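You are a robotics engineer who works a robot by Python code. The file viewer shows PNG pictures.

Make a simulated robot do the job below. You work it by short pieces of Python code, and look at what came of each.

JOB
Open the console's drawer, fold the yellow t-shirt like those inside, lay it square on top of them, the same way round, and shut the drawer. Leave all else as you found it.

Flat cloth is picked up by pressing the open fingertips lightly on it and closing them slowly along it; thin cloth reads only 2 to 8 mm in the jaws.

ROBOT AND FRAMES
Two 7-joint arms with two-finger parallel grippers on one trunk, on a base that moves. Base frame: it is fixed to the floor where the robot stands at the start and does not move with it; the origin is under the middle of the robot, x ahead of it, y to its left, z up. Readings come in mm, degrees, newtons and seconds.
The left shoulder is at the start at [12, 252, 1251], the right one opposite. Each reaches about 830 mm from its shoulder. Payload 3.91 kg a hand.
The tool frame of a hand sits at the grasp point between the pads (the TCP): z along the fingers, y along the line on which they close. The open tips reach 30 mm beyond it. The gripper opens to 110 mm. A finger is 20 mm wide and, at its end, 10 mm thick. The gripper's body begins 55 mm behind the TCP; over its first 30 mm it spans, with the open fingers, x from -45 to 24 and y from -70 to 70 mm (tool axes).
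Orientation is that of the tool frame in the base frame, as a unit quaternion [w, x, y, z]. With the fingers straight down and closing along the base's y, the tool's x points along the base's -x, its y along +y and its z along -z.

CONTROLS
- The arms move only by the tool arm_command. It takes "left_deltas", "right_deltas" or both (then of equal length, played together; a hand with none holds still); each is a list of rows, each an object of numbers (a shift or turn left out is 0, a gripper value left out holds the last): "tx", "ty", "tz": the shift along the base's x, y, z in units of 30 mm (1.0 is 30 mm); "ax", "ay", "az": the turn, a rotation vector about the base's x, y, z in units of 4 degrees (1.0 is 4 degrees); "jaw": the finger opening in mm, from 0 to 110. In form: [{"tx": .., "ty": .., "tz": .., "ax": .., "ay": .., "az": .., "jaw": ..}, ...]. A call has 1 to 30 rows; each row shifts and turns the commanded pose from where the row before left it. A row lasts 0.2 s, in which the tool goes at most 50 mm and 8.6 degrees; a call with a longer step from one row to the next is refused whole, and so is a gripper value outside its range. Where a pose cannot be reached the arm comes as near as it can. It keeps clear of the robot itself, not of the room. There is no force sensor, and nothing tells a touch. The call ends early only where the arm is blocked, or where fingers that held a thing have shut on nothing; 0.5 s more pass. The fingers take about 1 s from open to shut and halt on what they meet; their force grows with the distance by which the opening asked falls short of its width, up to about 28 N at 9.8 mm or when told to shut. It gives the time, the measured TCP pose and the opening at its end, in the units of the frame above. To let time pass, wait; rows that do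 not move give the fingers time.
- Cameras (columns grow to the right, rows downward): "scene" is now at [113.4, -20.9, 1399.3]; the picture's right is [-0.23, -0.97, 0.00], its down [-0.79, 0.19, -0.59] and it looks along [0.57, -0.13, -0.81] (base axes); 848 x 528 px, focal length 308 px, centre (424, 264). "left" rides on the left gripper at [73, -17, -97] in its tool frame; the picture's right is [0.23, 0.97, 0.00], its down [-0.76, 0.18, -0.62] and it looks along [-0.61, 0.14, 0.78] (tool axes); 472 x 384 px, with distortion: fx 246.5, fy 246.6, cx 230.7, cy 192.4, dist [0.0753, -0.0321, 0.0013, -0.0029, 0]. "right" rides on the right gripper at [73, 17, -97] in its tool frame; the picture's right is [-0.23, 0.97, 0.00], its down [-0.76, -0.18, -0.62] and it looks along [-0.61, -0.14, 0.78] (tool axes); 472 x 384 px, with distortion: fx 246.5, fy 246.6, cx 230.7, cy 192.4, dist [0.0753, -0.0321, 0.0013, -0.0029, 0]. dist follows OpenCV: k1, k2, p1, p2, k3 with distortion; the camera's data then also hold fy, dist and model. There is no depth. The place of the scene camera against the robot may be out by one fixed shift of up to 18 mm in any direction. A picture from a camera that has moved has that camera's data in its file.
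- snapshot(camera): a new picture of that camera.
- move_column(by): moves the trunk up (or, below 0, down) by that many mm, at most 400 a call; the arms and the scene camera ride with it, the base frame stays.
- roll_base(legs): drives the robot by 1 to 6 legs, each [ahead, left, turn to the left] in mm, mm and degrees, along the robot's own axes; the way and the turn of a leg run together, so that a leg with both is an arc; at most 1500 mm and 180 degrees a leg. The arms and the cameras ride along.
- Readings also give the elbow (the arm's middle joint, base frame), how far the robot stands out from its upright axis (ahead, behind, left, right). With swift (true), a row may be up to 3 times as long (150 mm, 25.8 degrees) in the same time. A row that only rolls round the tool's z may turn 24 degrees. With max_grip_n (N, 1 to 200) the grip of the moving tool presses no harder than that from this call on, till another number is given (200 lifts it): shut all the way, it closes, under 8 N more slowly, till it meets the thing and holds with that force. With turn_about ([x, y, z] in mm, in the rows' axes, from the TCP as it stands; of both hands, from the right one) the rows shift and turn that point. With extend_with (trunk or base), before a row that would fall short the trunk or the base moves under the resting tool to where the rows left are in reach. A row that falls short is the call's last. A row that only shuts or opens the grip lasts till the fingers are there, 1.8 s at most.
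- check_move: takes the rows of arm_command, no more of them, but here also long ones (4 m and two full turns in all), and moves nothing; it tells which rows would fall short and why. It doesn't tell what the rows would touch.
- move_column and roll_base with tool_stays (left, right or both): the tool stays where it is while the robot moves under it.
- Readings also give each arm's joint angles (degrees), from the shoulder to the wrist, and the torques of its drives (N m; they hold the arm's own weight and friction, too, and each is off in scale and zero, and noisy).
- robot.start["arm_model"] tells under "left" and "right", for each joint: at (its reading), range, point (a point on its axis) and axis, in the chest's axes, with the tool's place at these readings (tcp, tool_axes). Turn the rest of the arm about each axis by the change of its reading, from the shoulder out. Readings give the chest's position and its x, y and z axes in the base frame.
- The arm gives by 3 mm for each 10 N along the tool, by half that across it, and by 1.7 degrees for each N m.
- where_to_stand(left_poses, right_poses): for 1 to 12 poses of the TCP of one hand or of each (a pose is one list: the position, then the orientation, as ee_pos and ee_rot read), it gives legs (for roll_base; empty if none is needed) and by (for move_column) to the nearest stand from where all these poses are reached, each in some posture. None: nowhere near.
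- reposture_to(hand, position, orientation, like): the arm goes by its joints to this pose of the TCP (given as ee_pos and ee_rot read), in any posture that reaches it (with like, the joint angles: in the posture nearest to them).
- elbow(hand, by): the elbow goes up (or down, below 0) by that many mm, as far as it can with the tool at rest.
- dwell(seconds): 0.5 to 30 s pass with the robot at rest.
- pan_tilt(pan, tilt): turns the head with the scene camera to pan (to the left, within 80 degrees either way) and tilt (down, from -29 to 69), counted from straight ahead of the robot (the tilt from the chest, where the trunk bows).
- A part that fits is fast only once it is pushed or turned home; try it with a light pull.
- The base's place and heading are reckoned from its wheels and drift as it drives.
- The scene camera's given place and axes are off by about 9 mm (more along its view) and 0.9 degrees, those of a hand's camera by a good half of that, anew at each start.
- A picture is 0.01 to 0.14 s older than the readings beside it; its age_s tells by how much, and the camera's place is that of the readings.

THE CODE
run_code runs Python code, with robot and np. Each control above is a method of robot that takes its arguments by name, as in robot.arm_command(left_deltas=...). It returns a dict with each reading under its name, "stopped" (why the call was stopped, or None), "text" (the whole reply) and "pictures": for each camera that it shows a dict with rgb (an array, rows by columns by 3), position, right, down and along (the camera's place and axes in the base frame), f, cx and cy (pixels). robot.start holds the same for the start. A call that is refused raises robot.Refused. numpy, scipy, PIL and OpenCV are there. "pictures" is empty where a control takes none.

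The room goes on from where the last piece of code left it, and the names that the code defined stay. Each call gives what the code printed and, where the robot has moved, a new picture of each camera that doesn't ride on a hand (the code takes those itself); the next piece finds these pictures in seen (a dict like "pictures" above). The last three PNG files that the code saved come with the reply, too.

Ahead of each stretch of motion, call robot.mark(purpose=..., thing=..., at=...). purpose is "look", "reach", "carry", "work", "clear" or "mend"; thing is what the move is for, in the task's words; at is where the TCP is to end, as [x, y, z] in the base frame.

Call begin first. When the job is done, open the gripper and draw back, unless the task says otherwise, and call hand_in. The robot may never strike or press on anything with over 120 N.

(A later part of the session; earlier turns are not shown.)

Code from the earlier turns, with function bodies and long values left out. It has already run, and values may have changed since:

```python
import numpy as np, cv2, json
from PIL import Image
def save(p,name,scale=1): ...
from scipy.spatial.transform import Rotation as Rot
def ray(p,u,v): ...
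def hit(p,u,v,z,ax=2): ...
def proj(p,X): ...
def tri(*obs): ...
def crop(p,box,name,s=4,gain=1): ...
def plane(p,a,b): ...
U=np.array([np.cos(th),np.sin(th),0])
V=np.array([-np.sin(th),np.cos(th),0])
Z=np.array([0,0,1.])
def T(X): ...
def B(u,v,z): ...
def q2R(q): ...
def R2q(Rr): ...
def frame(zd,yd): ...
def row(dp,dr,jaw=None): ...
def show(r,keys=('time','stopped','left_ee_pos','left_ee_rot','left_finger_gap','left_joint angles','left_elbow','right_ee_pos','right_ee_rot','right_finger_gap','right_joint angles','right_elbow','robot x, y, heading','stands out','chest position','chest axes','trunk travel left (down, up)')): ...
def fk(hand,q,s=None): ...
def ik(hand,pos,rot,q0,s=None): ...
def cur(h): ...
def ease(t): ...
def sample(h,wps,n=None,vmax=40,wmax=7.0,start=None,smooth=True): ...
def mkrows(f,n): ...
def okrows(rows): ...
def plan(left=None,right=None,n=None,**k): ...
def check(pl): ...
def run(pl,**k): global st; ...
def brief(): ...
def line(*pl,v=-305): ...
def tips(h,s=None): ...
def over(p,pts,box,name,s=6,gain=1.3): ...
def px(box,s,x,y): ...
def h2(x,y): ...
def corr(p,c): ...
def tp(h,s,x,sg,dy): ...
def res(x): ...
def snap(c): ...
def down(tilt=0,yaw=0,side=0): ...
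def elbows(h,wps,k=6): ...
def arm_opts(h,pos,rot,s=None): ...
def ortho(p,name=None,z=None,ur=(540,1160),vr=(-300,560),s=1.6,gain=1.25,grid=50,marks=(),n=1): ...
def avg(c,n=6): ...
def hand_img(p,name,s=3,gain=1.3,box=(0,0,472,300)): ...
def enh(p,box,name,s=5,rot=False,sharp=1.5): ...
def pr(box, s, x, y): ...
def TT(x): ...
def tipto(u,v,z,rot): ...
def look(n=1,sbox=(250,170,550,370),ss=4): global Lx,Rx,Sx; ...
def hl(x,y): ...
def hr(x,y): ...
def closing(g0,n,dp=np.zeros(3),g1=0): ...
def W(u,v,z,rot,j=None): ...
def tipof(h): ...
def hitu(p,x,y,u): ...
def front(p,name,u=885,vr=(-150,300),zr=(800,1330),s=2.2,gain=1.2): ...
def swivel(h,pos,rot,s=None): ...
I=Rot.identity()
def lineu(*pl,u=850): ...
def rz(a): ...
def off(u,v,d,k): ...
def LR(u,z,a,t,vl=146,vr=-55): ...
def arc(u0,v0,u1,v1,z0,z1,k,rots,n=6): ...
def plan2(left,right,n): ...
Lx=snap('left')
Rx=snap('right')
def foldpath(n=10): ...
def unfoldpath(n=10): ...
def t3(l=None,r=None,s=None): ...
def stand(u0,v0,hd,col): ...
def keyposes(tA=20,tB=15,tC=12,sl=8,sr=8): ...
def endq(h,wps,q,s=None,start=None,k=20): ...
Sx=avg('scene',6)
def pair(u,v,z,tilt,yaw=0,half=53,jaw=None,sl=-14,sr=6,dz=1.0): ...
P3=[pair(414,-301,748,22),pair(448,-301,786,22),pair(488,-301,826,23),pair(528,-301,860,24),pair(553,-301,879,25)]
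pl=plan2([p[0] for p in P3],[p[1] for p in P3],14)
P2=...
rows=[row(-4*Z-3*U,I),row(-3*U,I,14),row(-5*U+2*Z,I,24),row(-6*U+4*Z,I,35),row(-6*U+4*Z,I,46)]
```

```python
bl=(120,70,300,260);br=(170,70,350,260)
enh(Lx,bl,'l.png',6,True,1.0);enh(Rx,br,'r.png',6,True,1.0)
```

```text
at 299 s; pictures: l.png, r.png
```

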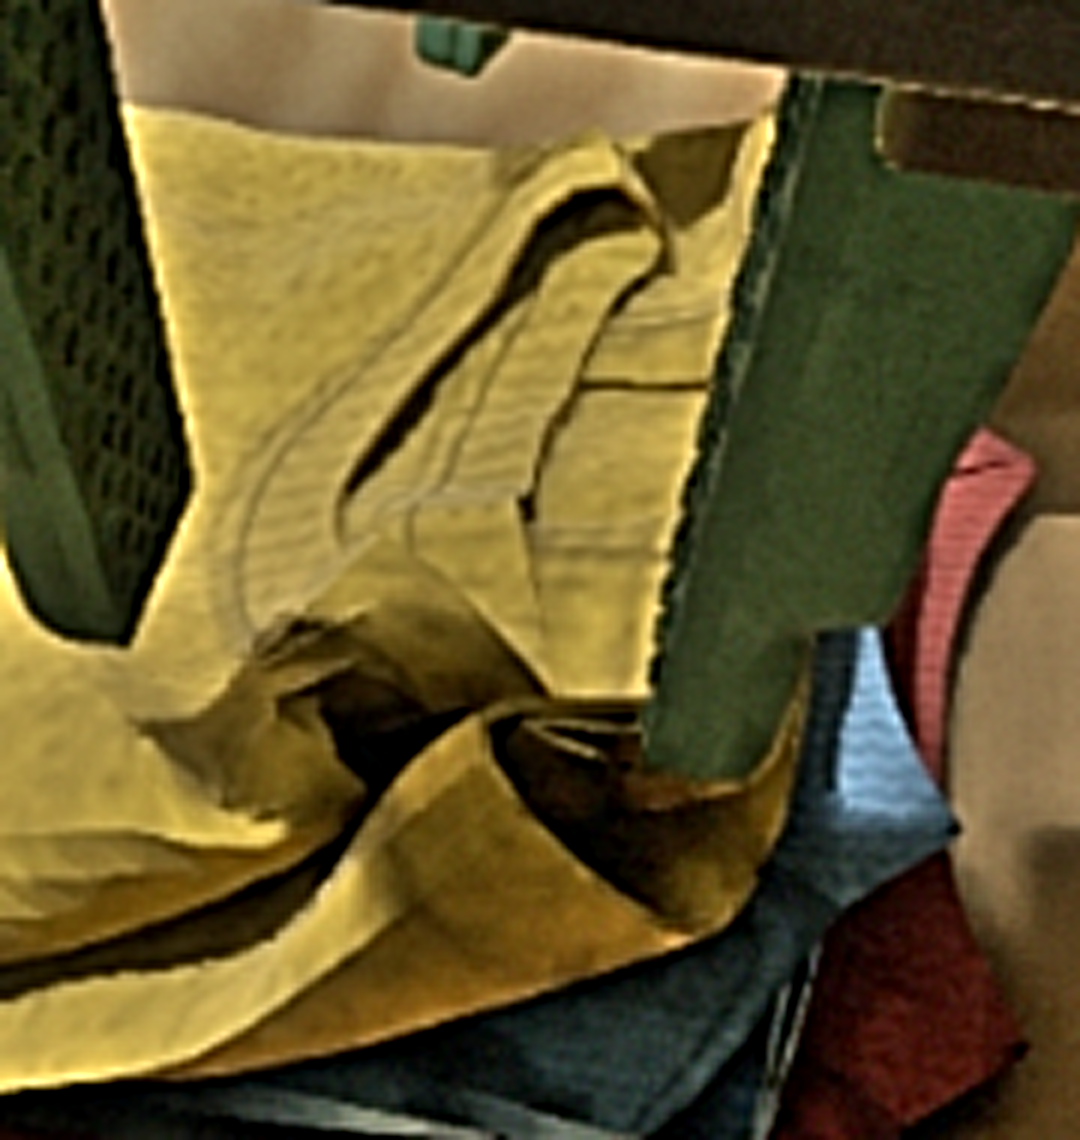

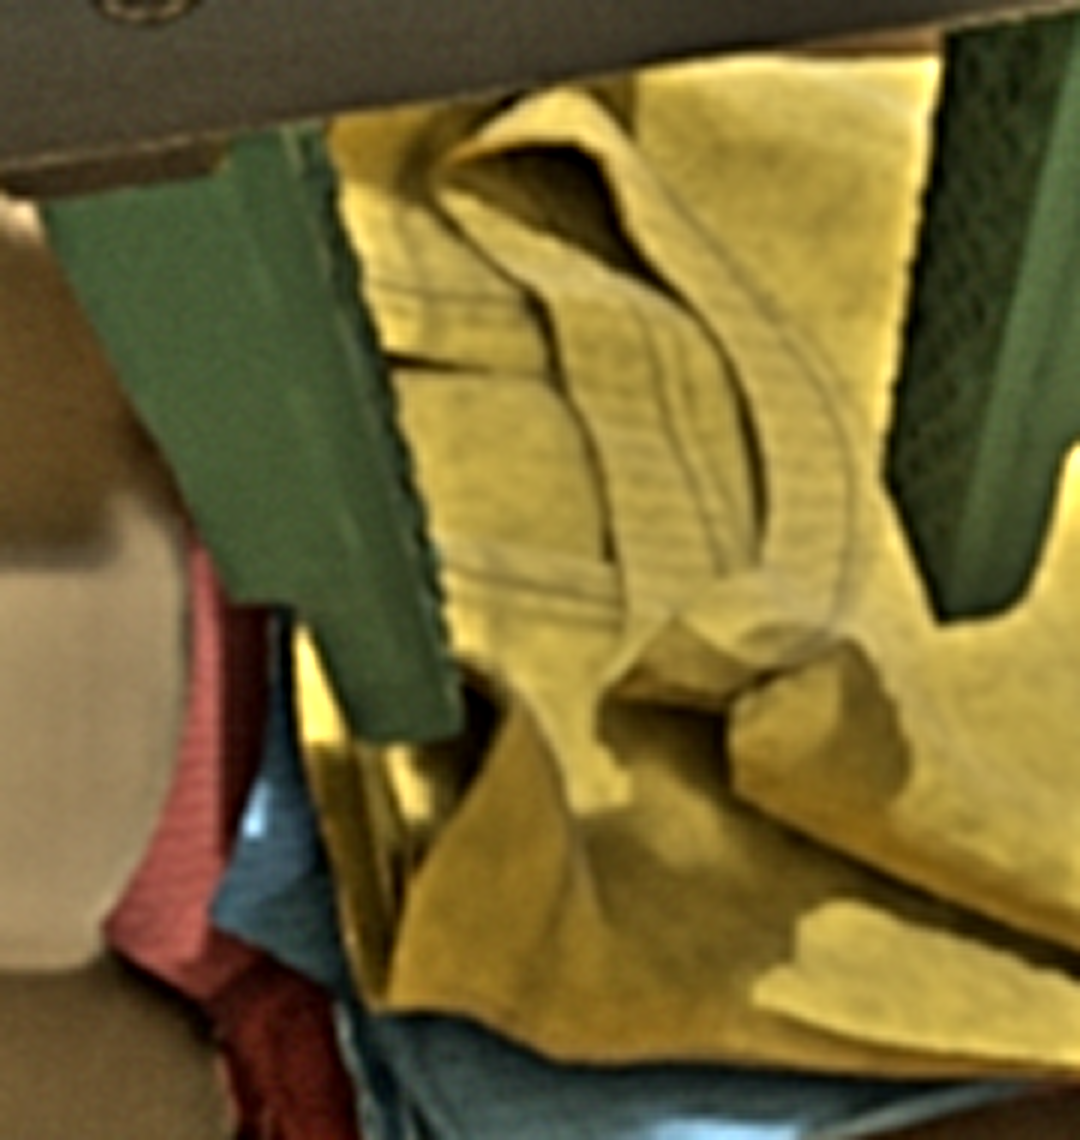

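```python
def t2(a,b):
    X,e=tri((Lx,*pr(bl,6,*a)),(Rx,*pr(br,6,*b)));return T(X),e
print('R collar top',t2((598,135),(675,615)))
print('L collar top',t2((390,530),(570,95)))
print('L collar low',t2((550,690),(435,180)))
print('R collar low',t2((665,255),(605,690)))
print('flap edge R at collar',t2((580,385),(612,565)),'flap edge L at collar',t2((535,528),(555,372)))
print('blue L collar',T(hit(Lx,*pr(bl,6,957,828),676)),'blue R collar',T(hit(Rx,*pr(br,6,210,915),678)))
for z in (692,700,710): print(z,'hemL',T(hit(Lx,*pr(bl,6,690,940),z)),T(hit(Lx,*pr(bl,6,800,700),z)),'raised',T(hit(Lx,*pr(bl,6,480,718),z+15)),'hemR',T(hit(Rx,*pr(br,6,385,1005),z)),T(hit(Rx,*pr(br,6,295,640),z)),'raised',T(hit(Rx,*pr(br,6,520,700),z+10)),'Lsh',T(hit(Lx,*pr(bl,6,330,760),z+10)),'Rsh',T(hit(Rx,*pr(br,6,735,770),z+10)))
bs=(400,210,620,390)
X,e=tri((Sx,*px(bs,5,190,293)),(Lx,*hl(42,367)));print('far L',T(X),e)
X,e=tri((Sx,*px(bs,5,512,153)),(Rx,*hr(1858,355)));print('far R',T(X),e)
X,e=tri((Sx,*px(bs,5,418,330)),(Rx,*hr(1578,208)));print('mast tip',T(X),e)
X,e=tri((Sx,*px(bs,5,430,240)),(Rx,*hr(1685,232)));print('sail',T(X),e)
X,e=tri((Sx,*px(bs,5,357,340)),(Lx,*hl(262,252)));print('sun',T(X),e)
```

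```text
R collar top (array([ 382., -355.,  720.]), [3.0, 3.0])
L collar top (array([ 386., -263.,  722.]), [0.5, 0.5])
L collar low (array([ 372., -259.,  702.]), [0.1, 0.1])
R collar low (array([ 378., -352.,  701.]), [0.0, 0.0])
flap edge R at collar (array([ 387., -327.,  695.]), [0.4, 0.4]) flap edge L at collar (array([ 385., -294.,  696.]), [0.3, 0.3])
blue L collar [ 336. -266.  676.] blue R collar [ 340. -361.  678.]
692 hemL [ 356. -238.  692.] [ 349. -268.  692.] raised [ 376. -250.  707.] hemR [ 353. -379.  692.] [ 348. -337.  692.] raised [ 368. -353.  702.] Lsh [ 394. -249.  702.] Rsh [ 390. -363.  702.]
700 hemL [ 353. -232.  700.] [ 347. -261.  700.] raised [ 371. -243.  715.] hemR [ 351. -383.  700.] [ 346. -344.  700.] raised [ 364. -359.  710.] Lsh [ 388. -242.  710.] Rsh [ 385. -368.  710.]
710 hemL [ 350. -225.  710.] [ 344. -251.  710.] raised [ 365. -234.  725.] hemR [ 348. -388.  710.] [ 343. -352.  710.] raised [ 360. -366.  720.] Lsh [ 381. -233.  720.] Rsh [ 379. -374.  720.]
far L [ 547. -210.  718.] [2.9, 2.9]
far R [ 547. -394.  730.] [2.1, 2.1]
mast tip [ 482. -302.  712.] [0.5, 0.5]
sail [ 519. -328.  726.] [1.6, 1.6]
sun [ 484. -268.  723.] [1.2, 1.2]
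at 299 s; pictures: none, as the robot has not moved
```

```python
CL=down(15,-90,-18);CR=down(15,90,10)
wl=[W(381,-257,729,down(18,-90,-16),38),W(383,-263,720,CL,34),W(383,-264,709,CL,34)]
wr=[W(383,-352,727,down(18,90,8),36),W(386,-351,718,CR,32),W(386,-351,707,CR,32)]
robot.mark(purpose='reach',thing='yellow t-shirt collar tips',at=[float(x) for x in wl[-1][0]])
pl=plan(left=wl,right=wr,n=6);print(check(pl));run(pl);brief();print(tipof('left'),tipof('right'))
look(3,(400,210,620,390),5)
enh(Lx,bl,'l.png',5,True,1.0);enh(Rx,br,'r.png',5,True,1.0)
Image.fromarray(np.hstack([np.array(Image.open('l.png')),np.array(Image.open('r.png'))])).save('zoom.png')
import os;os.remove('l.png');os.remove('r.png')
```

```text
(6, 'every row is in reach')
t 301.1 stopped None chest [  28.   67. 1224.] base [-5.3, 74.1, -15.4]
left [ 375.  -255.2  736.8] z [ 0.26 -0.3  -0.92] y [0.97 0.08 0.25] gap 34.3 elb [ 339.   96. 1002.] q [64.2, -8.6, -85.4, 56.9, 29.0, -62.1, 16.5] tq [14.78, -8.41, 5.69, 6.85, -0.07, 0.22, -0.17]
right [ 378.3 -357.   735.7] z [ 0.26  0.17 -0.95] y [-0.97  0.05 -0.25] gap 31.7 elb [  40. -408. 1022.] q [62.2, 33.7, -70.0, 72.3, 66.1, -56.8, -83.3] tq [15.91, 5.58, 5.72, 3.34, -0.07, 0.18, 0.18]
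[ 382.7580753  -264.10450511  709.22331601] [ 386.10541009 -351.87345368  707.18784632]
at 301 s; pictures: scene, hands.png, scene.png, zoom.png
```

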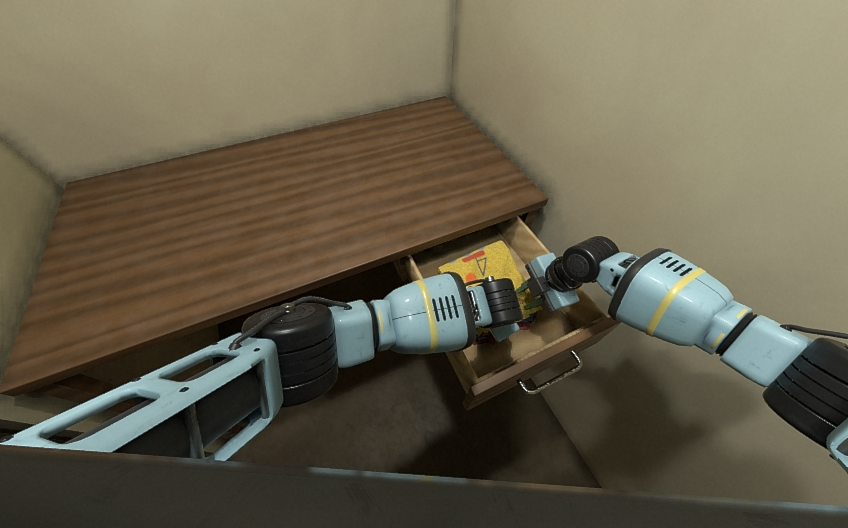

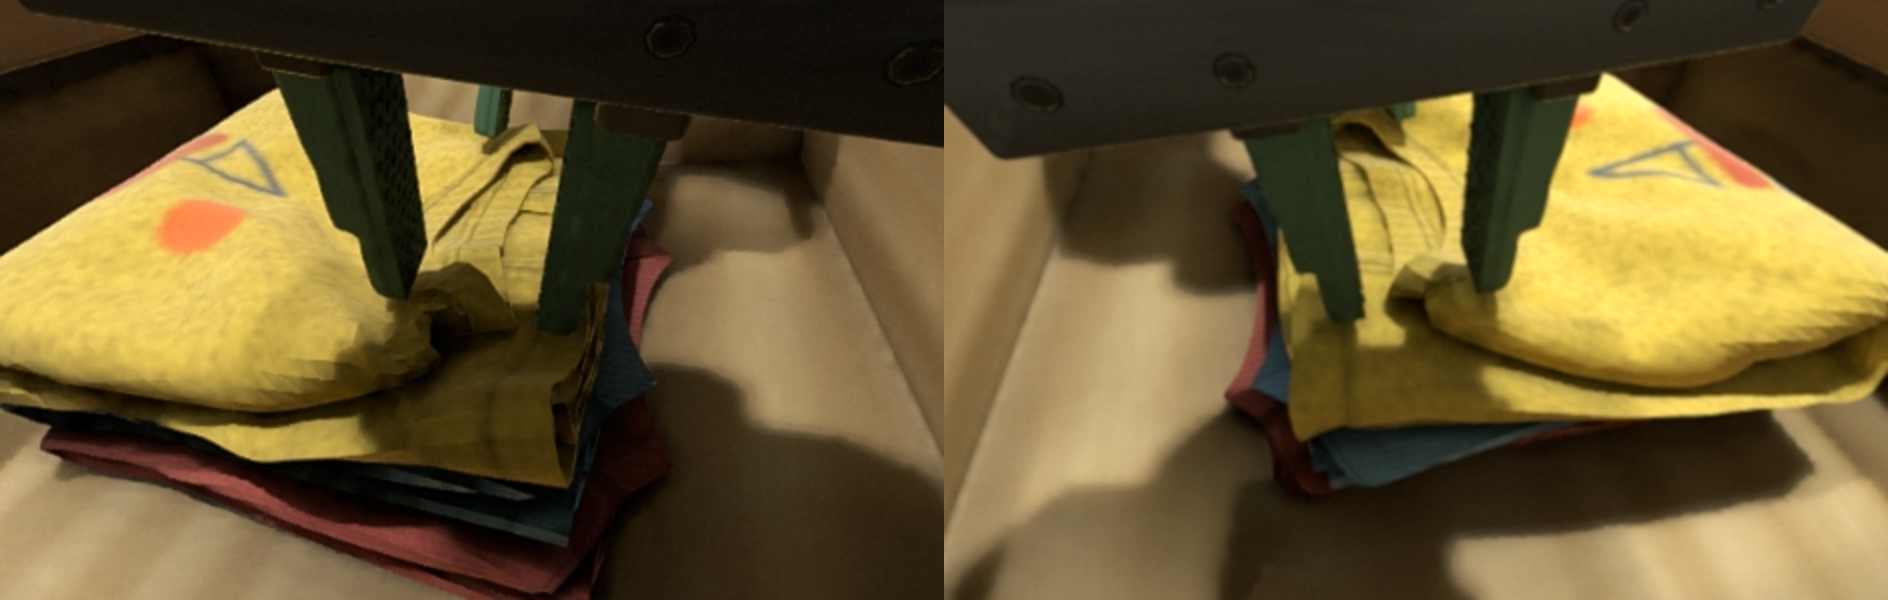

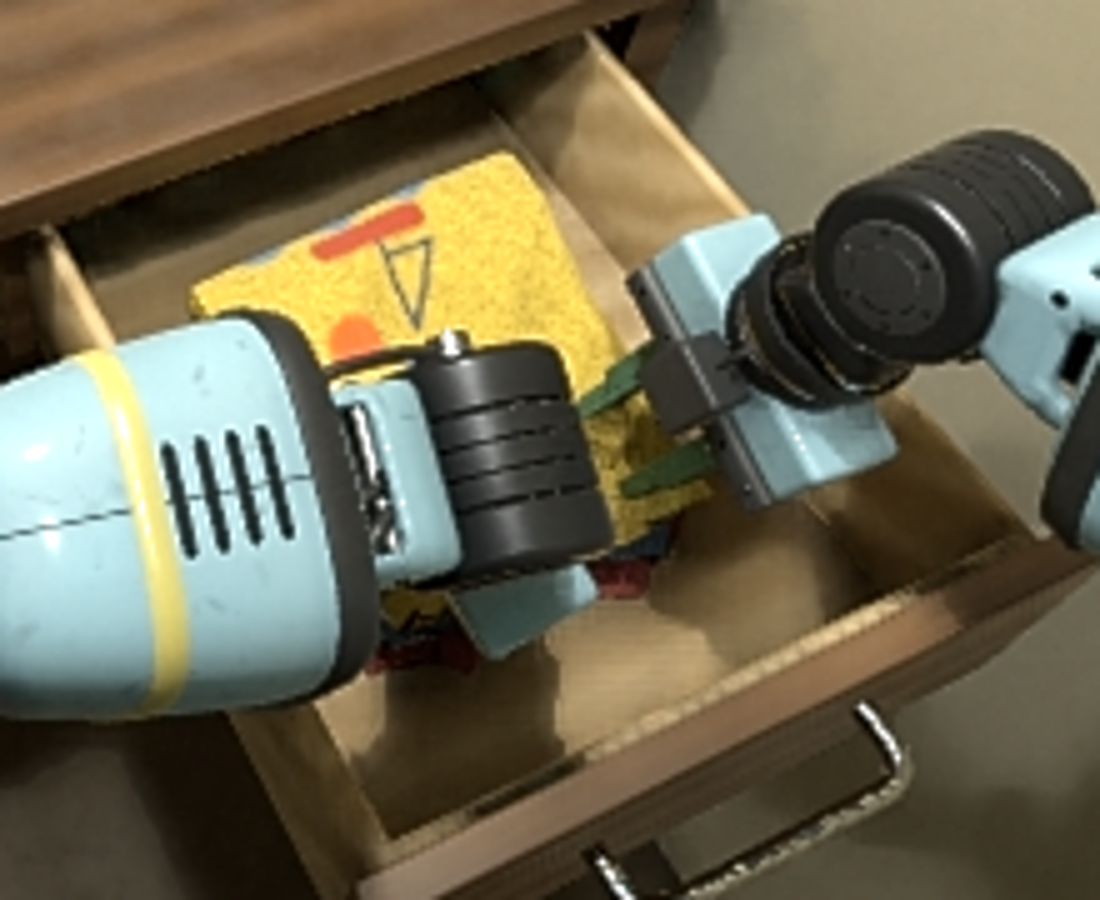

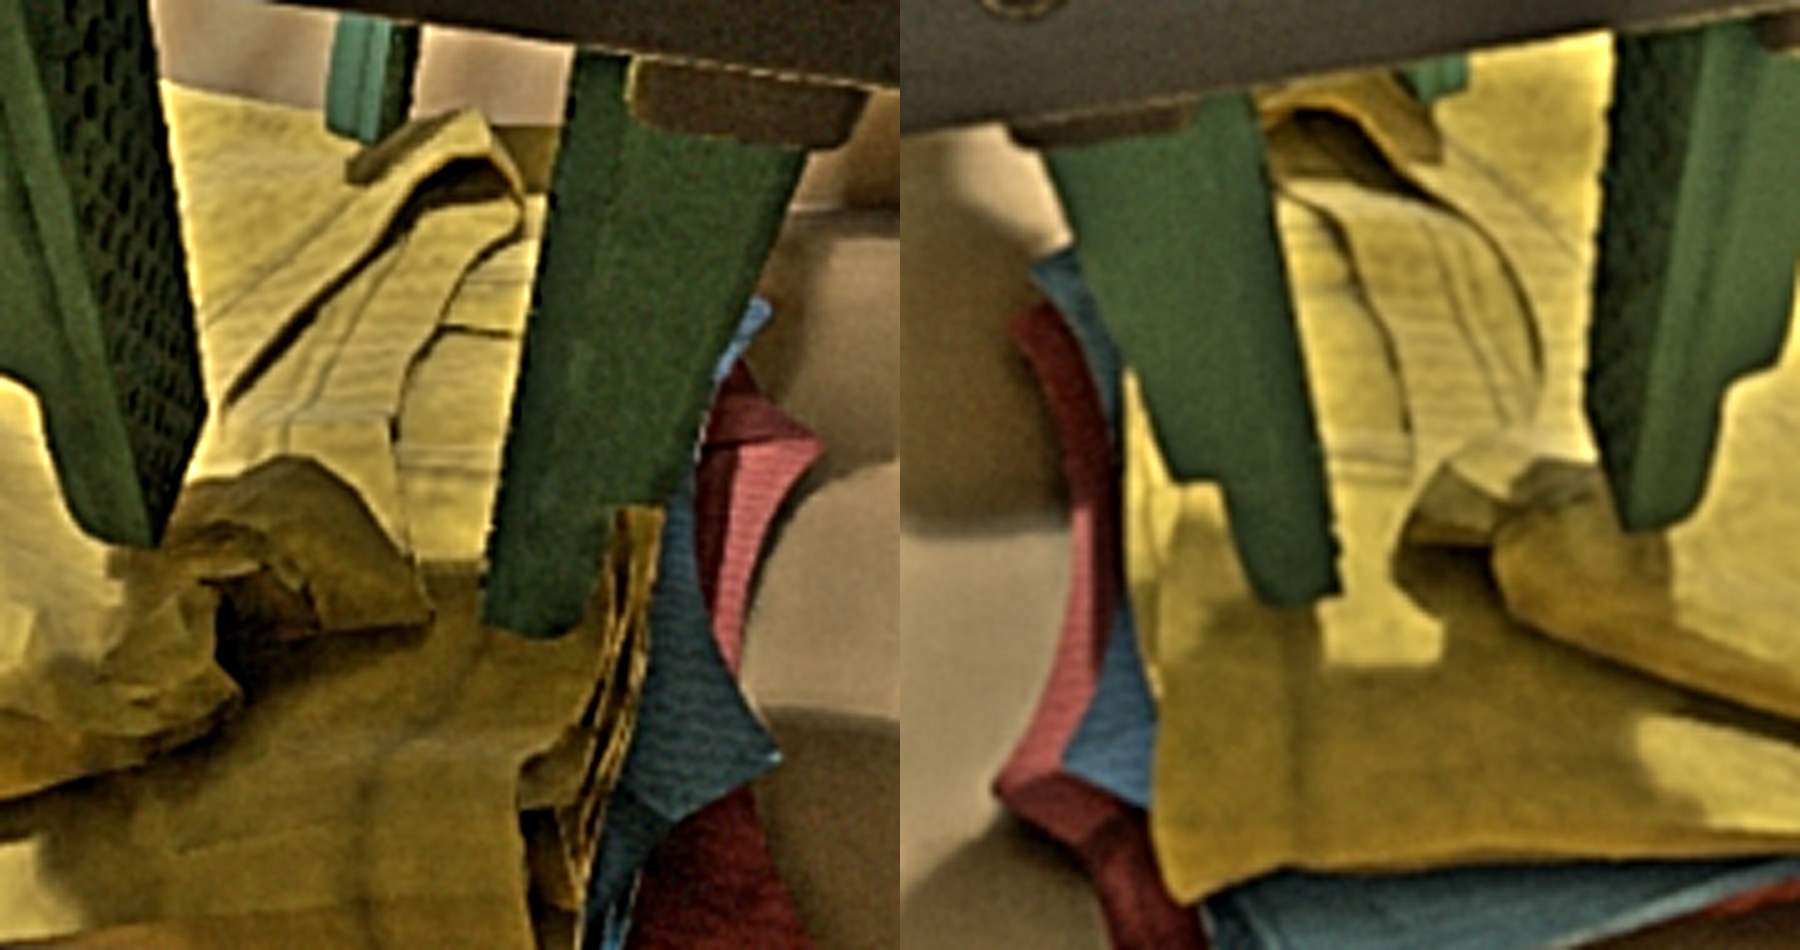

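```python
run(dict(left_deltas=closing(34,5,-9*U-5*Z)+[dict(jaw=0)],right_deltas=closing(32,5,-7*U-5*Z)+[dict(jaw=0)]));brief();print(tipof('left'),tipof('right'))
robot.mark(purpose='work',thing='yellow t-shirt: draw the collar level with the blue one',at=[float(x) for x in W(345,-262,708,CL)[0]])
run(plan(left=[W(366,-263,720,CL)],right=[W(368,-353,718,CR)],n=3));brief()
look(3,(400,210,620,390),5)
```

```text
t 302.7 stopped None chest [  28.   67. 1224.] base [-5.3, 74.1, -15.4]
left [ 366.4 -255.5  731.9] z [ 0.26 -0.3  -0.92] y [0.97 0.08 0.25] gap 2.9 elb [334.  95. 999.] q [63.4, -9.1, -85.8, 56.7, 27.9, -62.1, 17.4] tq [14.07, -8.42, 5.25, 6.77, 0.2, 0.13, -0.07]
right [ 371.1 -356.3  731. ] z [ 0.26  0.17 -0.95] y [-0.97  0.05 -0.25] gap 1.9 elb [  33. -410. 1020.] q [61.3, 34.5, -70.1, 73.2, 65.7, -56.2, -83.0] tq [15.5, 5.91, 5.42, 3.45, -0.14, 0.23, 0.26]
[ 374.21150454 -264.34206361  704.32620294] [ 378.88248049 -351.18114743  702.48784632]
t 304.1 stopped None chest [  28.   67. 1224.] base [-5.4, 74.1, -15.4]
left [ 357.7 -254.   746.5] z [ 0.26 -0.3  -0.92] y [0.97 0.08 0.25] gap 2.6 elb [340. 100. 999.] q [63.7, -7.8, -85.5, 61.7, 27.6, -65.1, 18.6] tq [15.21, -7.88, 6.21, 6.96, 0.01, 0.12, -0.15]
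right [ 360.3 -358.3  746.4] z [ 0.25  0.17 -0.95] y [-0.97  0.04 -0.25] gap 1.9 elb [  22. -420. 1027.] q [61.4, 37.5, -69.9, 78.4, 65.1, -58.0, -81.0] tq [15.69, 5.37, 6.25, 3.04, 0.02, 0.16, 0.18]
at 304 s; pictures: scene, hands.png, scene.png
```

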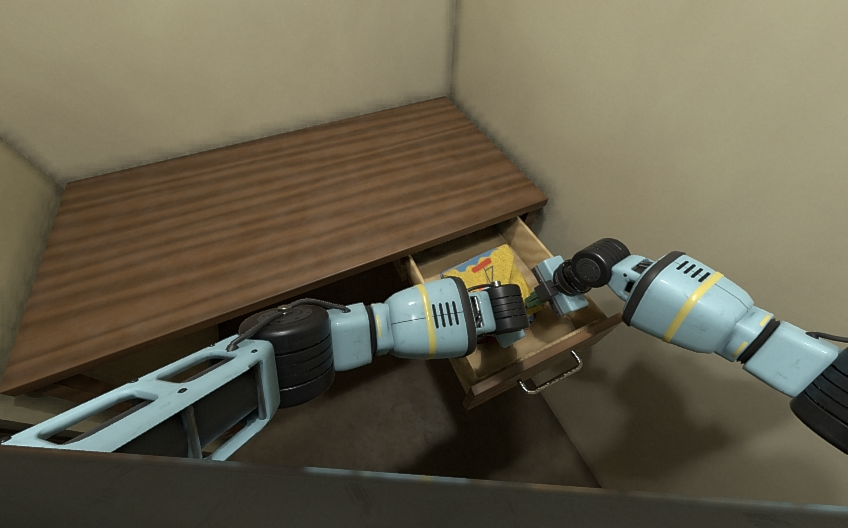

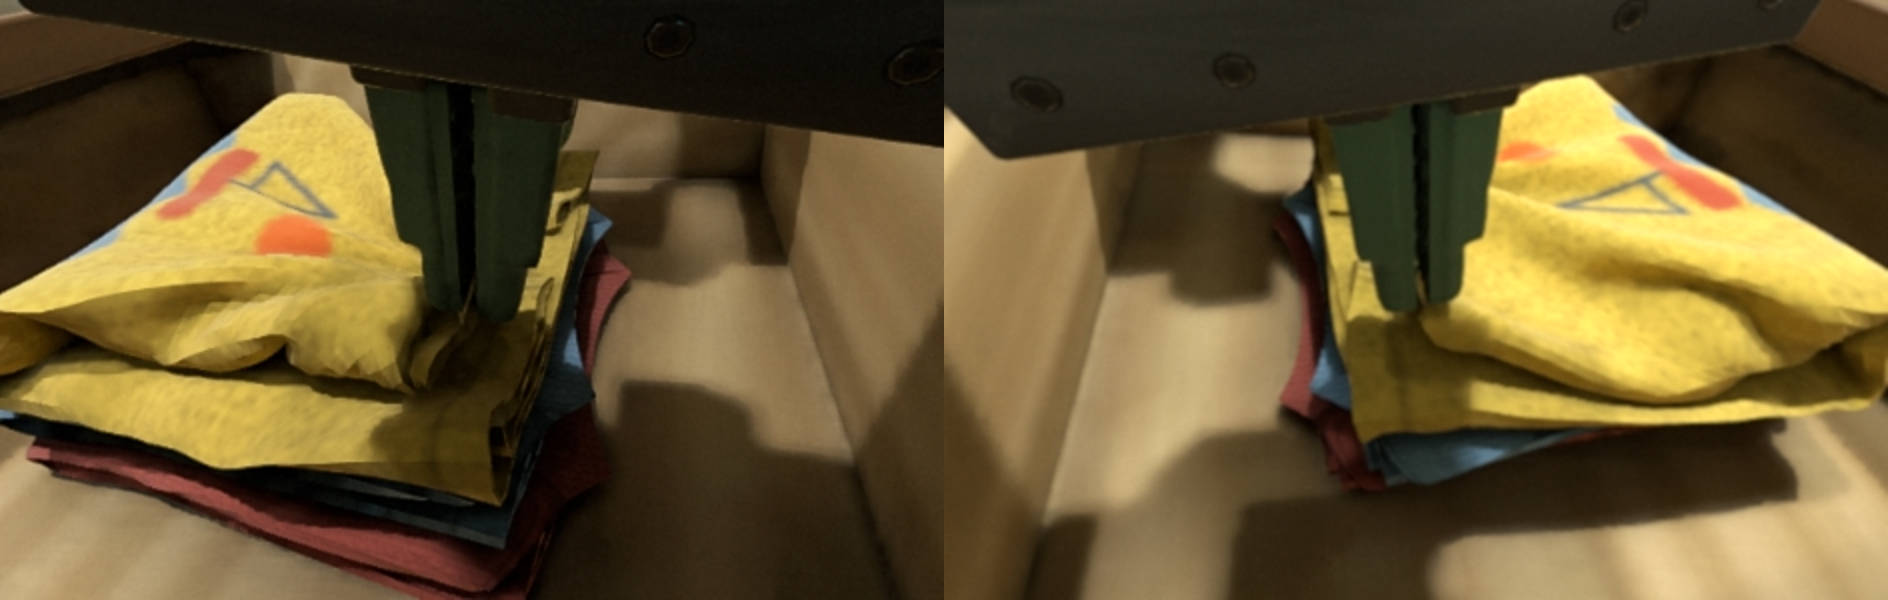

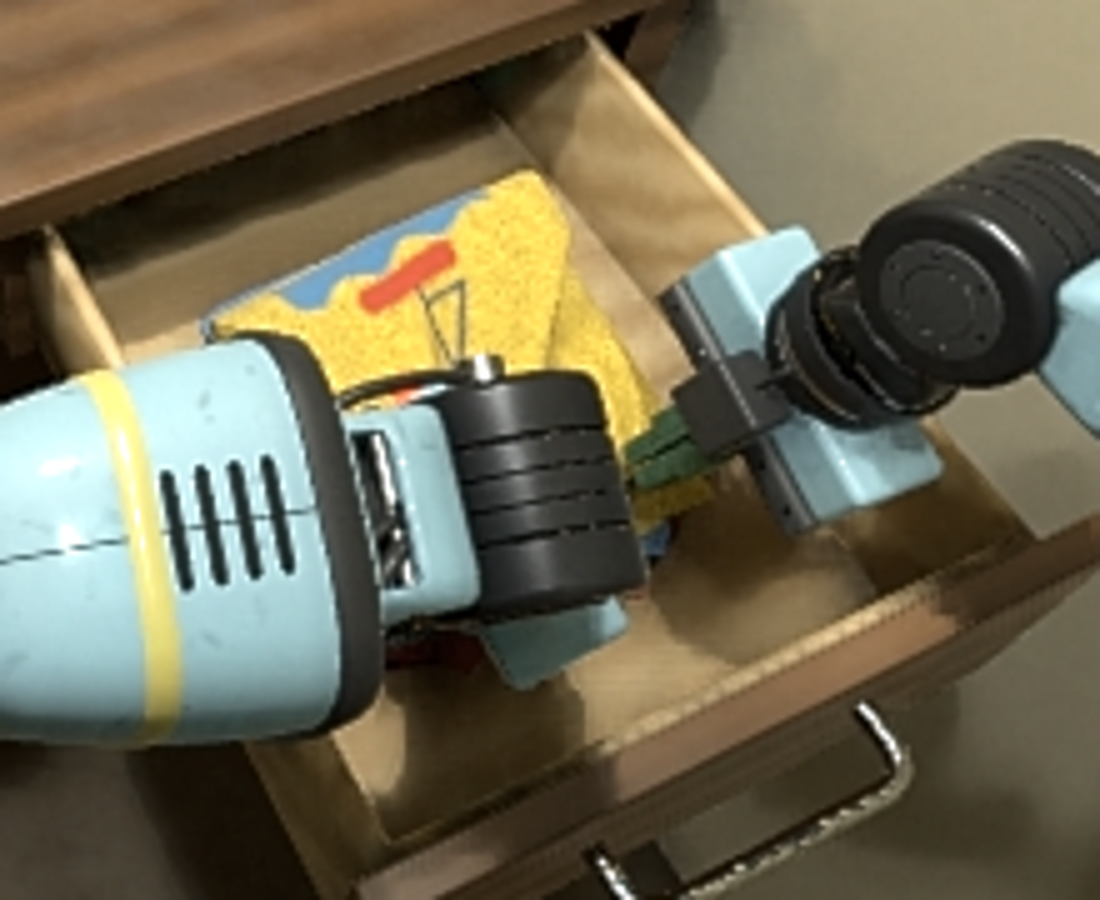

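```python
ortho(Sx,'ortho.png',z=720,ur=(280,620),vr=(-480,-130),s=2.6,gain=1.2)
hand_img(Lx,'l.png',2,1.3,(0,0,472,300));hand_img(Rx,'r.png',2,1.3,(0,0,472,300))
bs=(400,210,620,390)
X,e=tri((Sx,*px(bs,5,465,281)),(Rx,*hr(1688,212)),(Lx,*hl(277,163)));print('sail',T(X),e)
X,e=tri((Rx,*hr(1558,207)),(Lx,*hl(337,217)));print('mast tip',T(X),e)
X,e=tri((Sx,*px(bs,5,455,245)),(Rx,*hr(1742,203)),(Lx,*hl(248,150)));print('hull R',T(X),e)
X,e=tri((Sx,*px(bs,5,362,305)),(Rx,*hr(1630,137)),(Lx,*hl(160,213)));print('hull L',T(X),e)
print('hem L',T(hit(Lx,*hl(500,502),690)),'hem R',T(hit(Rx,*hr(1365,445),692)))
os.remove('l.png');os.remove('r.png')
```

```text
sail [ 488. -332.  726.] [2.5, 1.8, 1.9]
mast tip [ 445. -311.  711.] [0.4, 0.4]
hull R [ 506. -336.  732.] [2.2, 0.9, 2.0]
hull L [ 497. -278.  729.] [1.9, 2.9, 2.9]
hem L [ 351. -222.  690.] hem R [ 351. -388.  692.]
at 304 s; pictures: ortho.png
```

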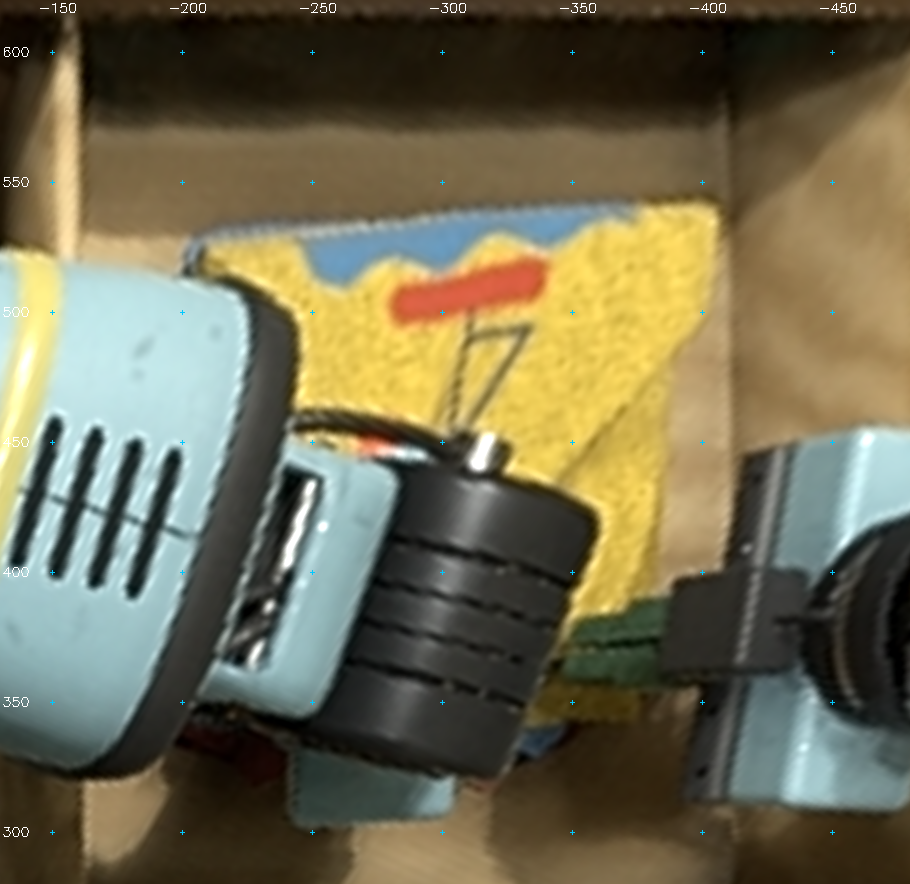

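```python
run(plan(left=[W(364,-259,709,down(10,-90,-16))],right=[W(358,-356,707,down(10,90,9))],n=3))
robot.mark(purpose='clear',thing='yellow t-shirt collar',at=[float(x) for x in W(350,-255,740,down(8,-90,-16))[0]])
rows=[row(-3*U,I,12),row(-5*U+1*Z,I,22),row(-6*U+3*Z,I,33),row(-5*U+5*Z,I,42)]
run(dict(left_deltas=rows,right_deltas=rows));brief();print(tipof('left'),tipof('right'))
look(3,(400,210,620,390),5)
```

```text
t 306.6 stopped None chest [  27.   67. 1226.] base [-5.4, 74.1, -15.4]
left [ 339.9 -250.5  746.8] z [ 0.17 -0.27 -0.95] y [0.98 0.05 0.17] gap 42.2 elb [337. 100. 999.] q [62.9, -8.1, -84.0, 62.0, 32.5, -66.8, 15.3] tq [14.51, -8.6, 5.28, 7.3, -0.11, 0.06, -0.05]
right [ 333.5 -360.8  744.8] z [ 0.18  0.15 -0.97] y [-0.98  0.03 -0.18] gap 42.2 elb [  12. -428. 1035.] q [62.0, 39.8, -72.6, 81.1, 65.9, -61.1, -79.2] tq [15.23, 5.78, 6.03, 3.06, 0.04, 0.17, 0.16]
[ 345.15686325 -258.68894499  718.41700486] [ 338.8607685  -356.26557078  715.63719618]
at 307 s; pictures: scene, hands.png, scene.png
```

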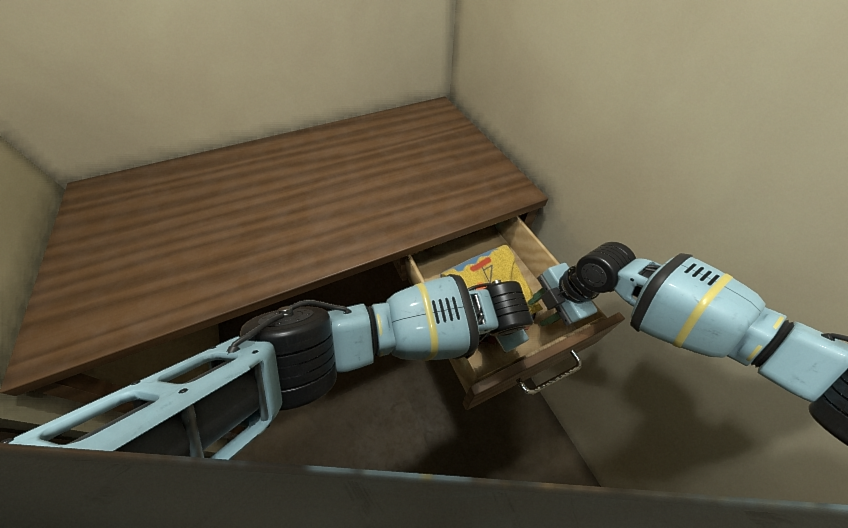

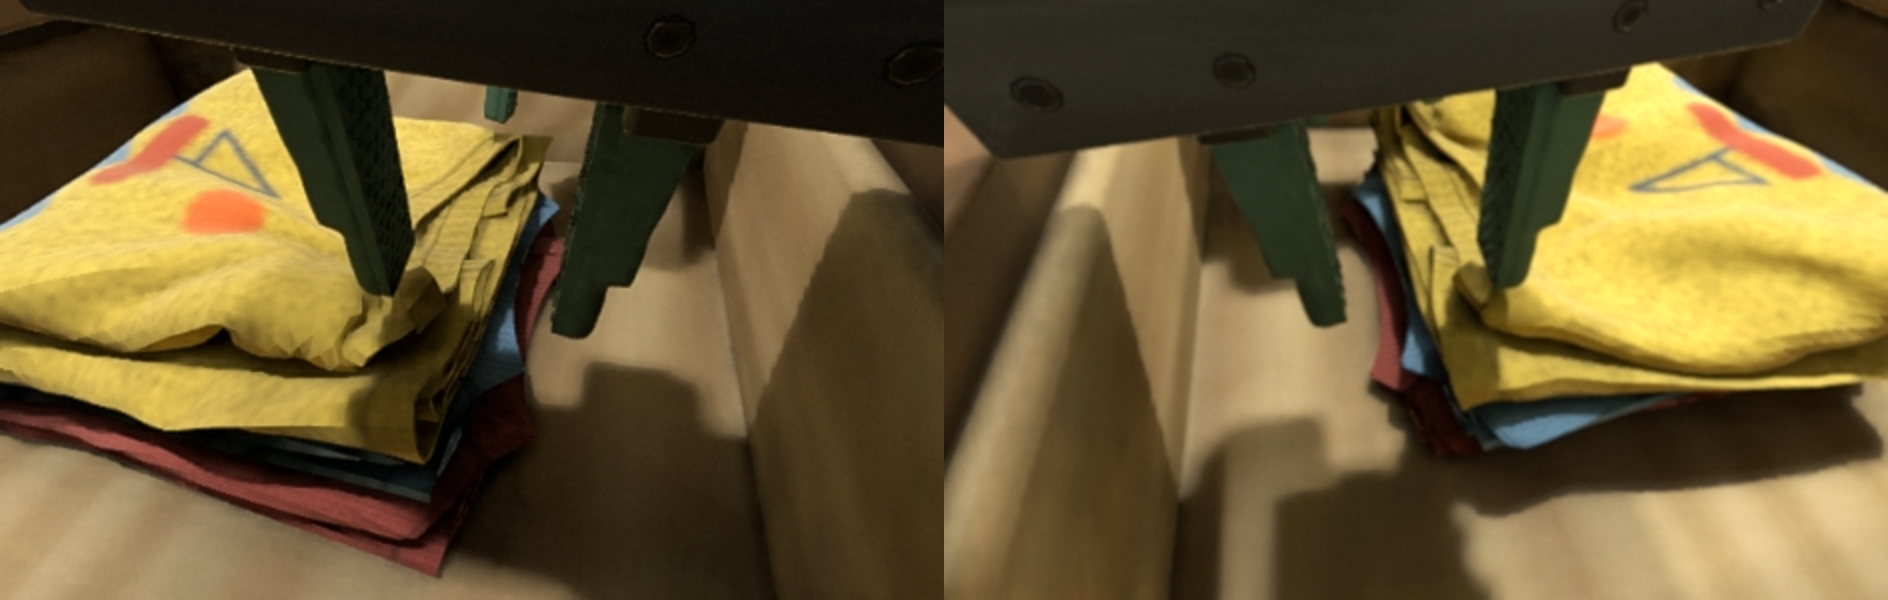

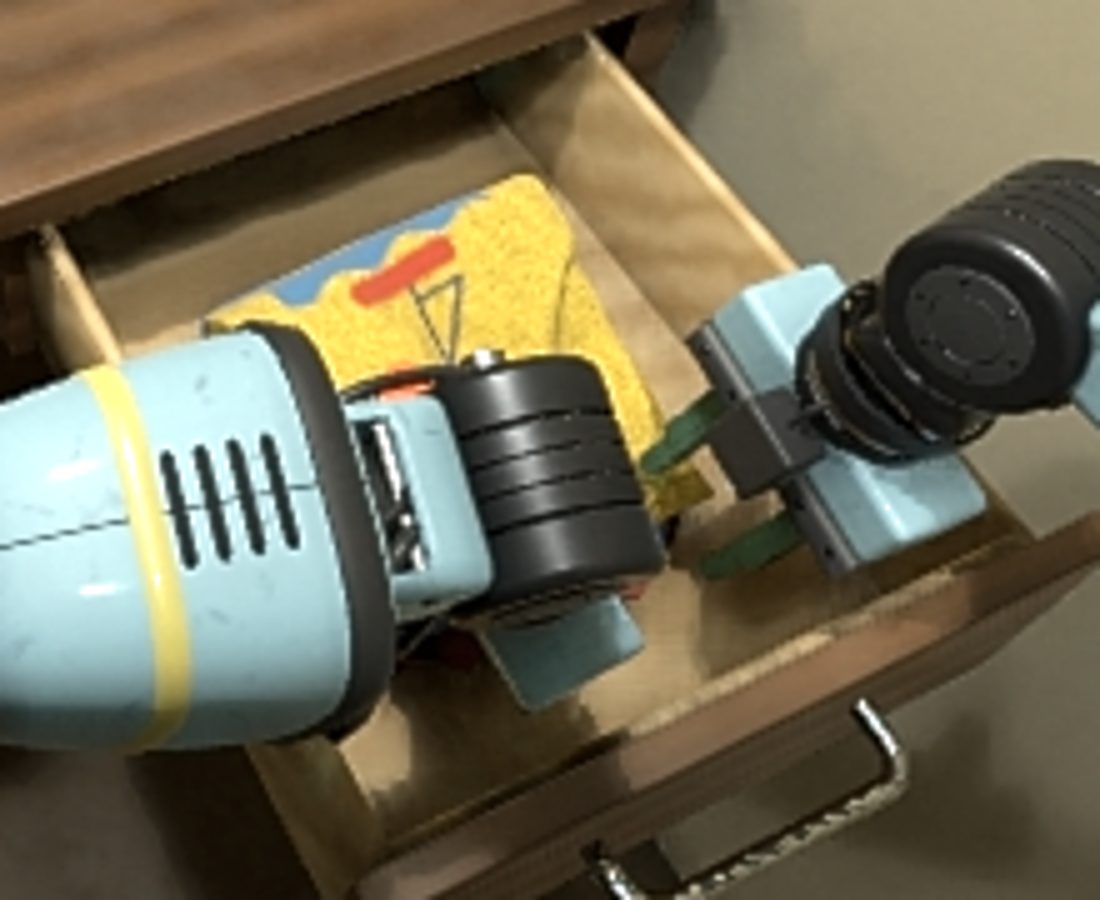

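```python
wl=[W(348,-256,770,down(8,-90,-16),42),W(365,-215,850,down(10,-90,-18),42),W(400,-90,890,down(12,-90,-18),42)]
wr=[W(340,-358,768,down(8,90,9),42),W(340,-368,830,down(12,90,9),42),W(335,-376,860,down(15,90,9),42)]
robot.mark(purpose='clear',thing='yellow t-shirt on the stack',at=[float(x) for x in wl[-1][0]])
elbows('left',wl,3);elbows('right',wr,3)
pl=plan2(wl,wr,10);print(check(pl));run(pl);brief()
look(6,(410,225,570,365),7)
ortho(Sx,'ortho.png',z=712,ur=(280,620),vr=(-480,-130),s=2.6,gain=1.2)
```

```text
left [ 340. -250.  747.] [ 63.  -8. -84.  62.  33. -67.  15.] 0.0 elb [336. 100. 999.]
   left [ 350. -235.  839.] [ 68.  -1. -79.  81.  38. -80.  17.] 0.0 elb [ 379.  123. 1020.]
   left [ 369. -176.  896.] [ 71.  10. -76. 100.  40. -88.  21.] 0.0 elb [ 418.  176. 1031.]
   left [394. -81. 918.] [ 69.  26. -74. 118.  42. -91.  22.] 0.0 elb [ 443.  267. 1039.]
   right [ 334. -361.  745.] [ 62.  40. -73.  81.  66. -61. -79.] 0.0 elb [  12. -428. 1035.]
   right [ 336. -362.  794.] [ 66.  42. -72.  87.  68. -68. -77.] 0.0 elb [  13. -440. 1055.]
   right [ 335. -369.  842.] [ 68.  46. -69.  94.  70. -71. -75.] 0.0 elb [-1.000e+00 -4.550e+02  1.074e+03]
   right [ 327. -381.  889.] [ 70.  52. -67. 100.  72. -71. -73.] 0.0 elb [ -24. -469. 1094.]
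(10, 'every row is in reach')
t 309.6 stopped None chest [  27.   67. 1225.] base [-5.4, 74.1, -15.4]
left [393.7 -80.6 918.4] z [ 0.21 -0.3  -0.93] y [0.98 0.06 0.2 ] gap 42.2 elb [ 445.  267. 1040.] q [69.7, 26.3, -74.1, 118.6, 41.9, -90.8, 21.9] tq [14.74, -2.36, 7.92, 5.48, 0.03, 0.06, -0.19]
right [ 327.8 -380.2  888.8] z [ 0.25  0.15 -0.95] y [-0.97  0.03 -0.25] gap 42.2 elb [ -22. -468. 1092.] q [69.4, 51.5, -65.7, 100.4, 71.8, -71.5, -73.9] tq [15.2, 6.05, 6.98, 2.45, -0.21, 0.15, 0.18]
at 310 s; pictures: scene, hands.png, scene.png, ortho.png
```

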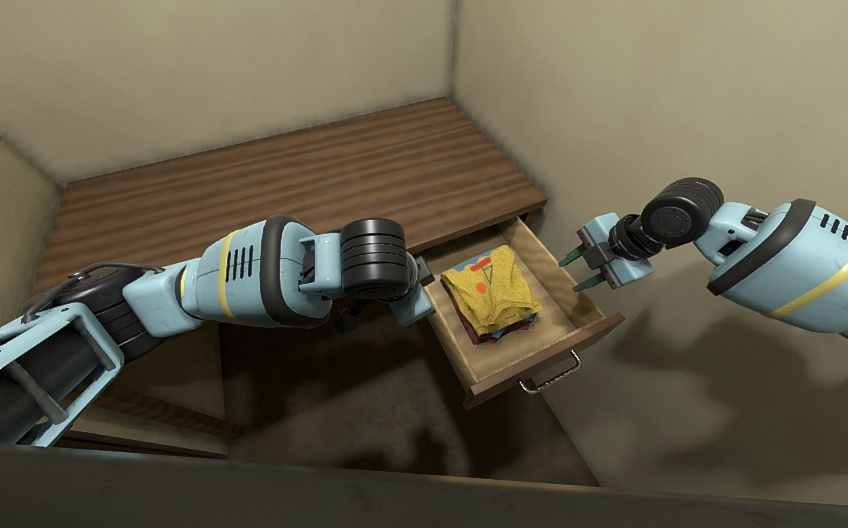

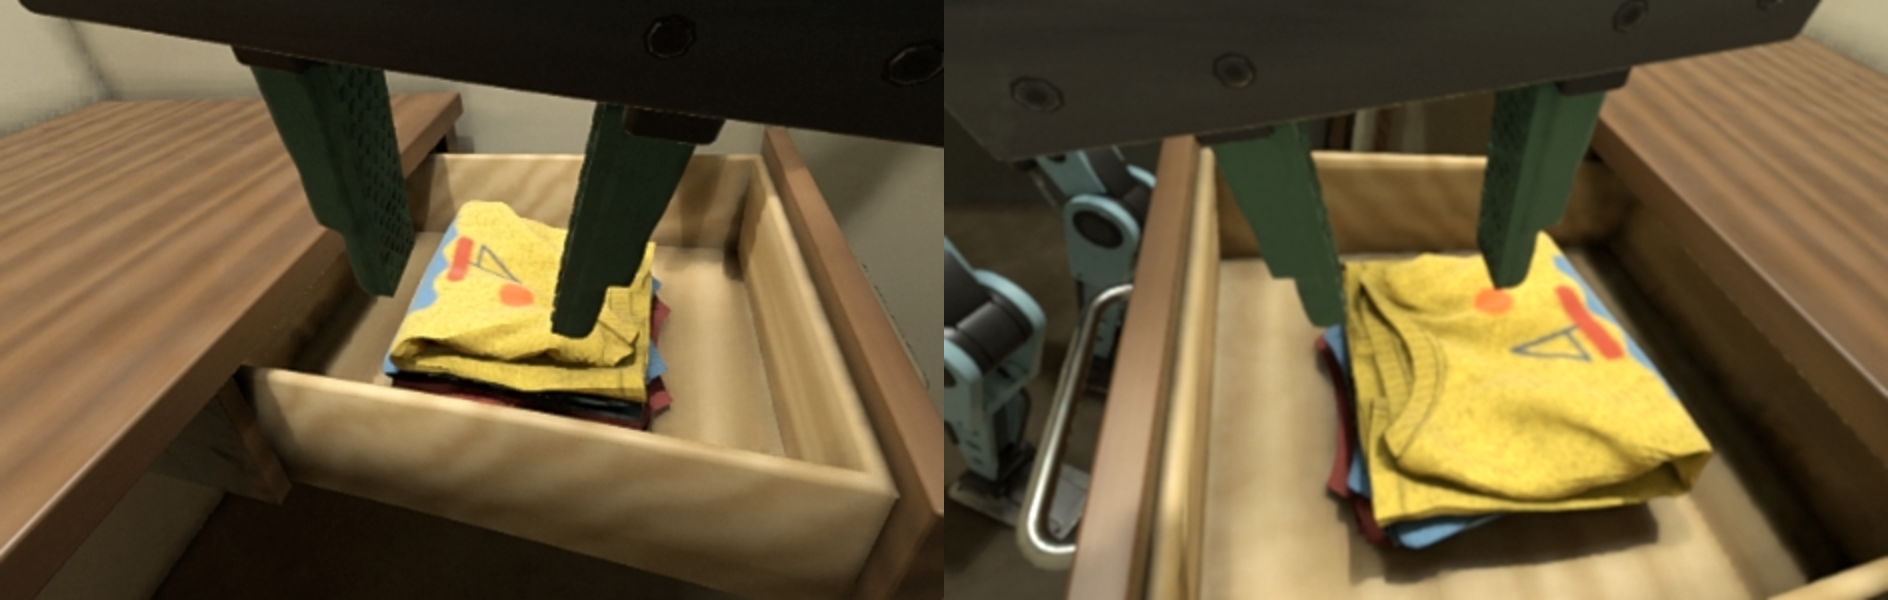

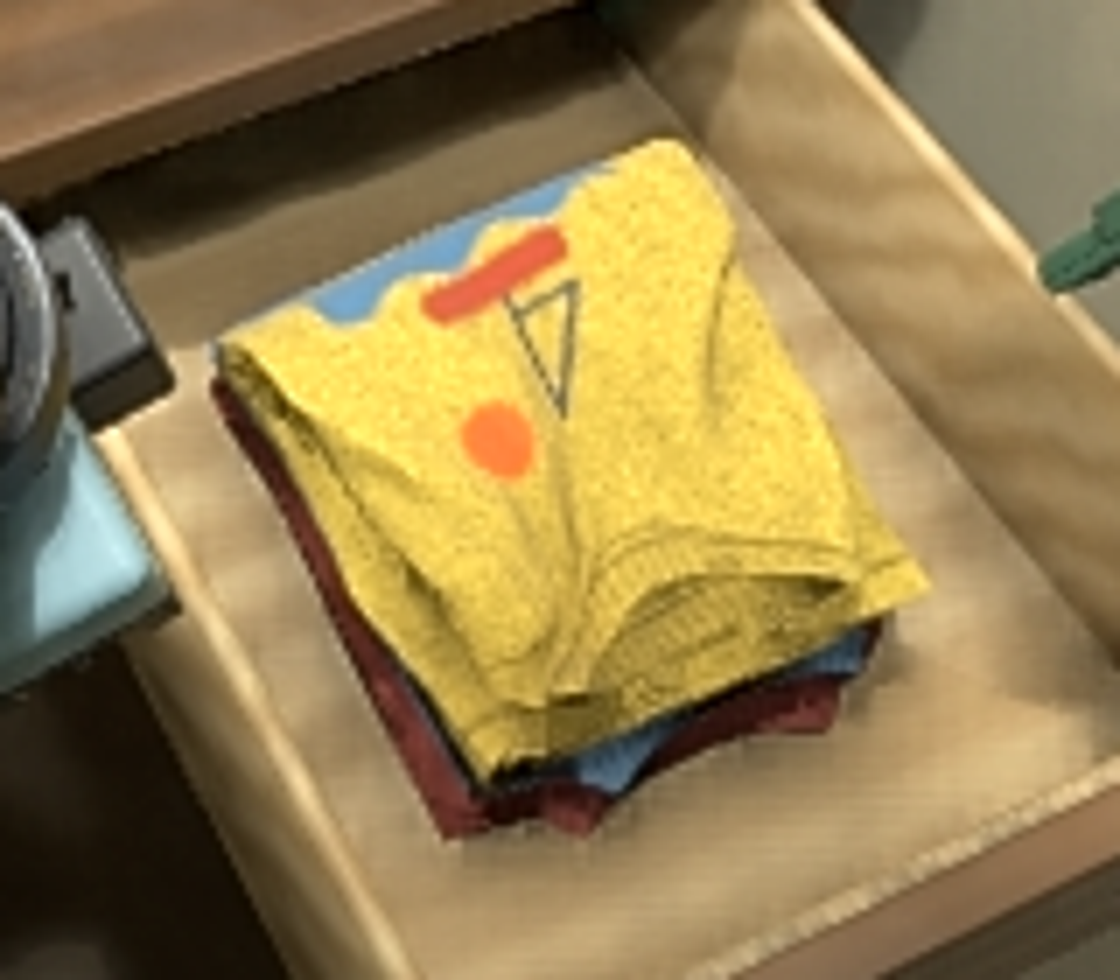

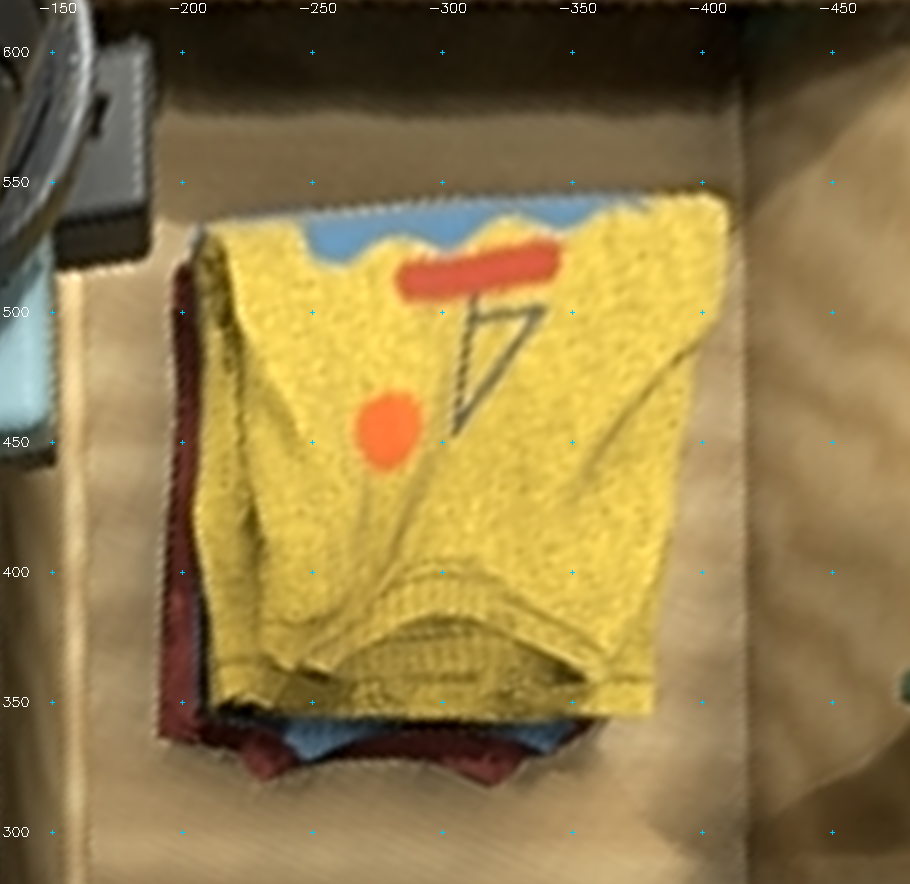

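```python
bl=(125,75,290,210);br=(105,15,300,195)
enh(Lx,bl,'l.png',7,True,1.0);enh(Rx,br,'r.png',6,True,1.0)
```

```text
at 310 s; pictures: l.png, r.png
```

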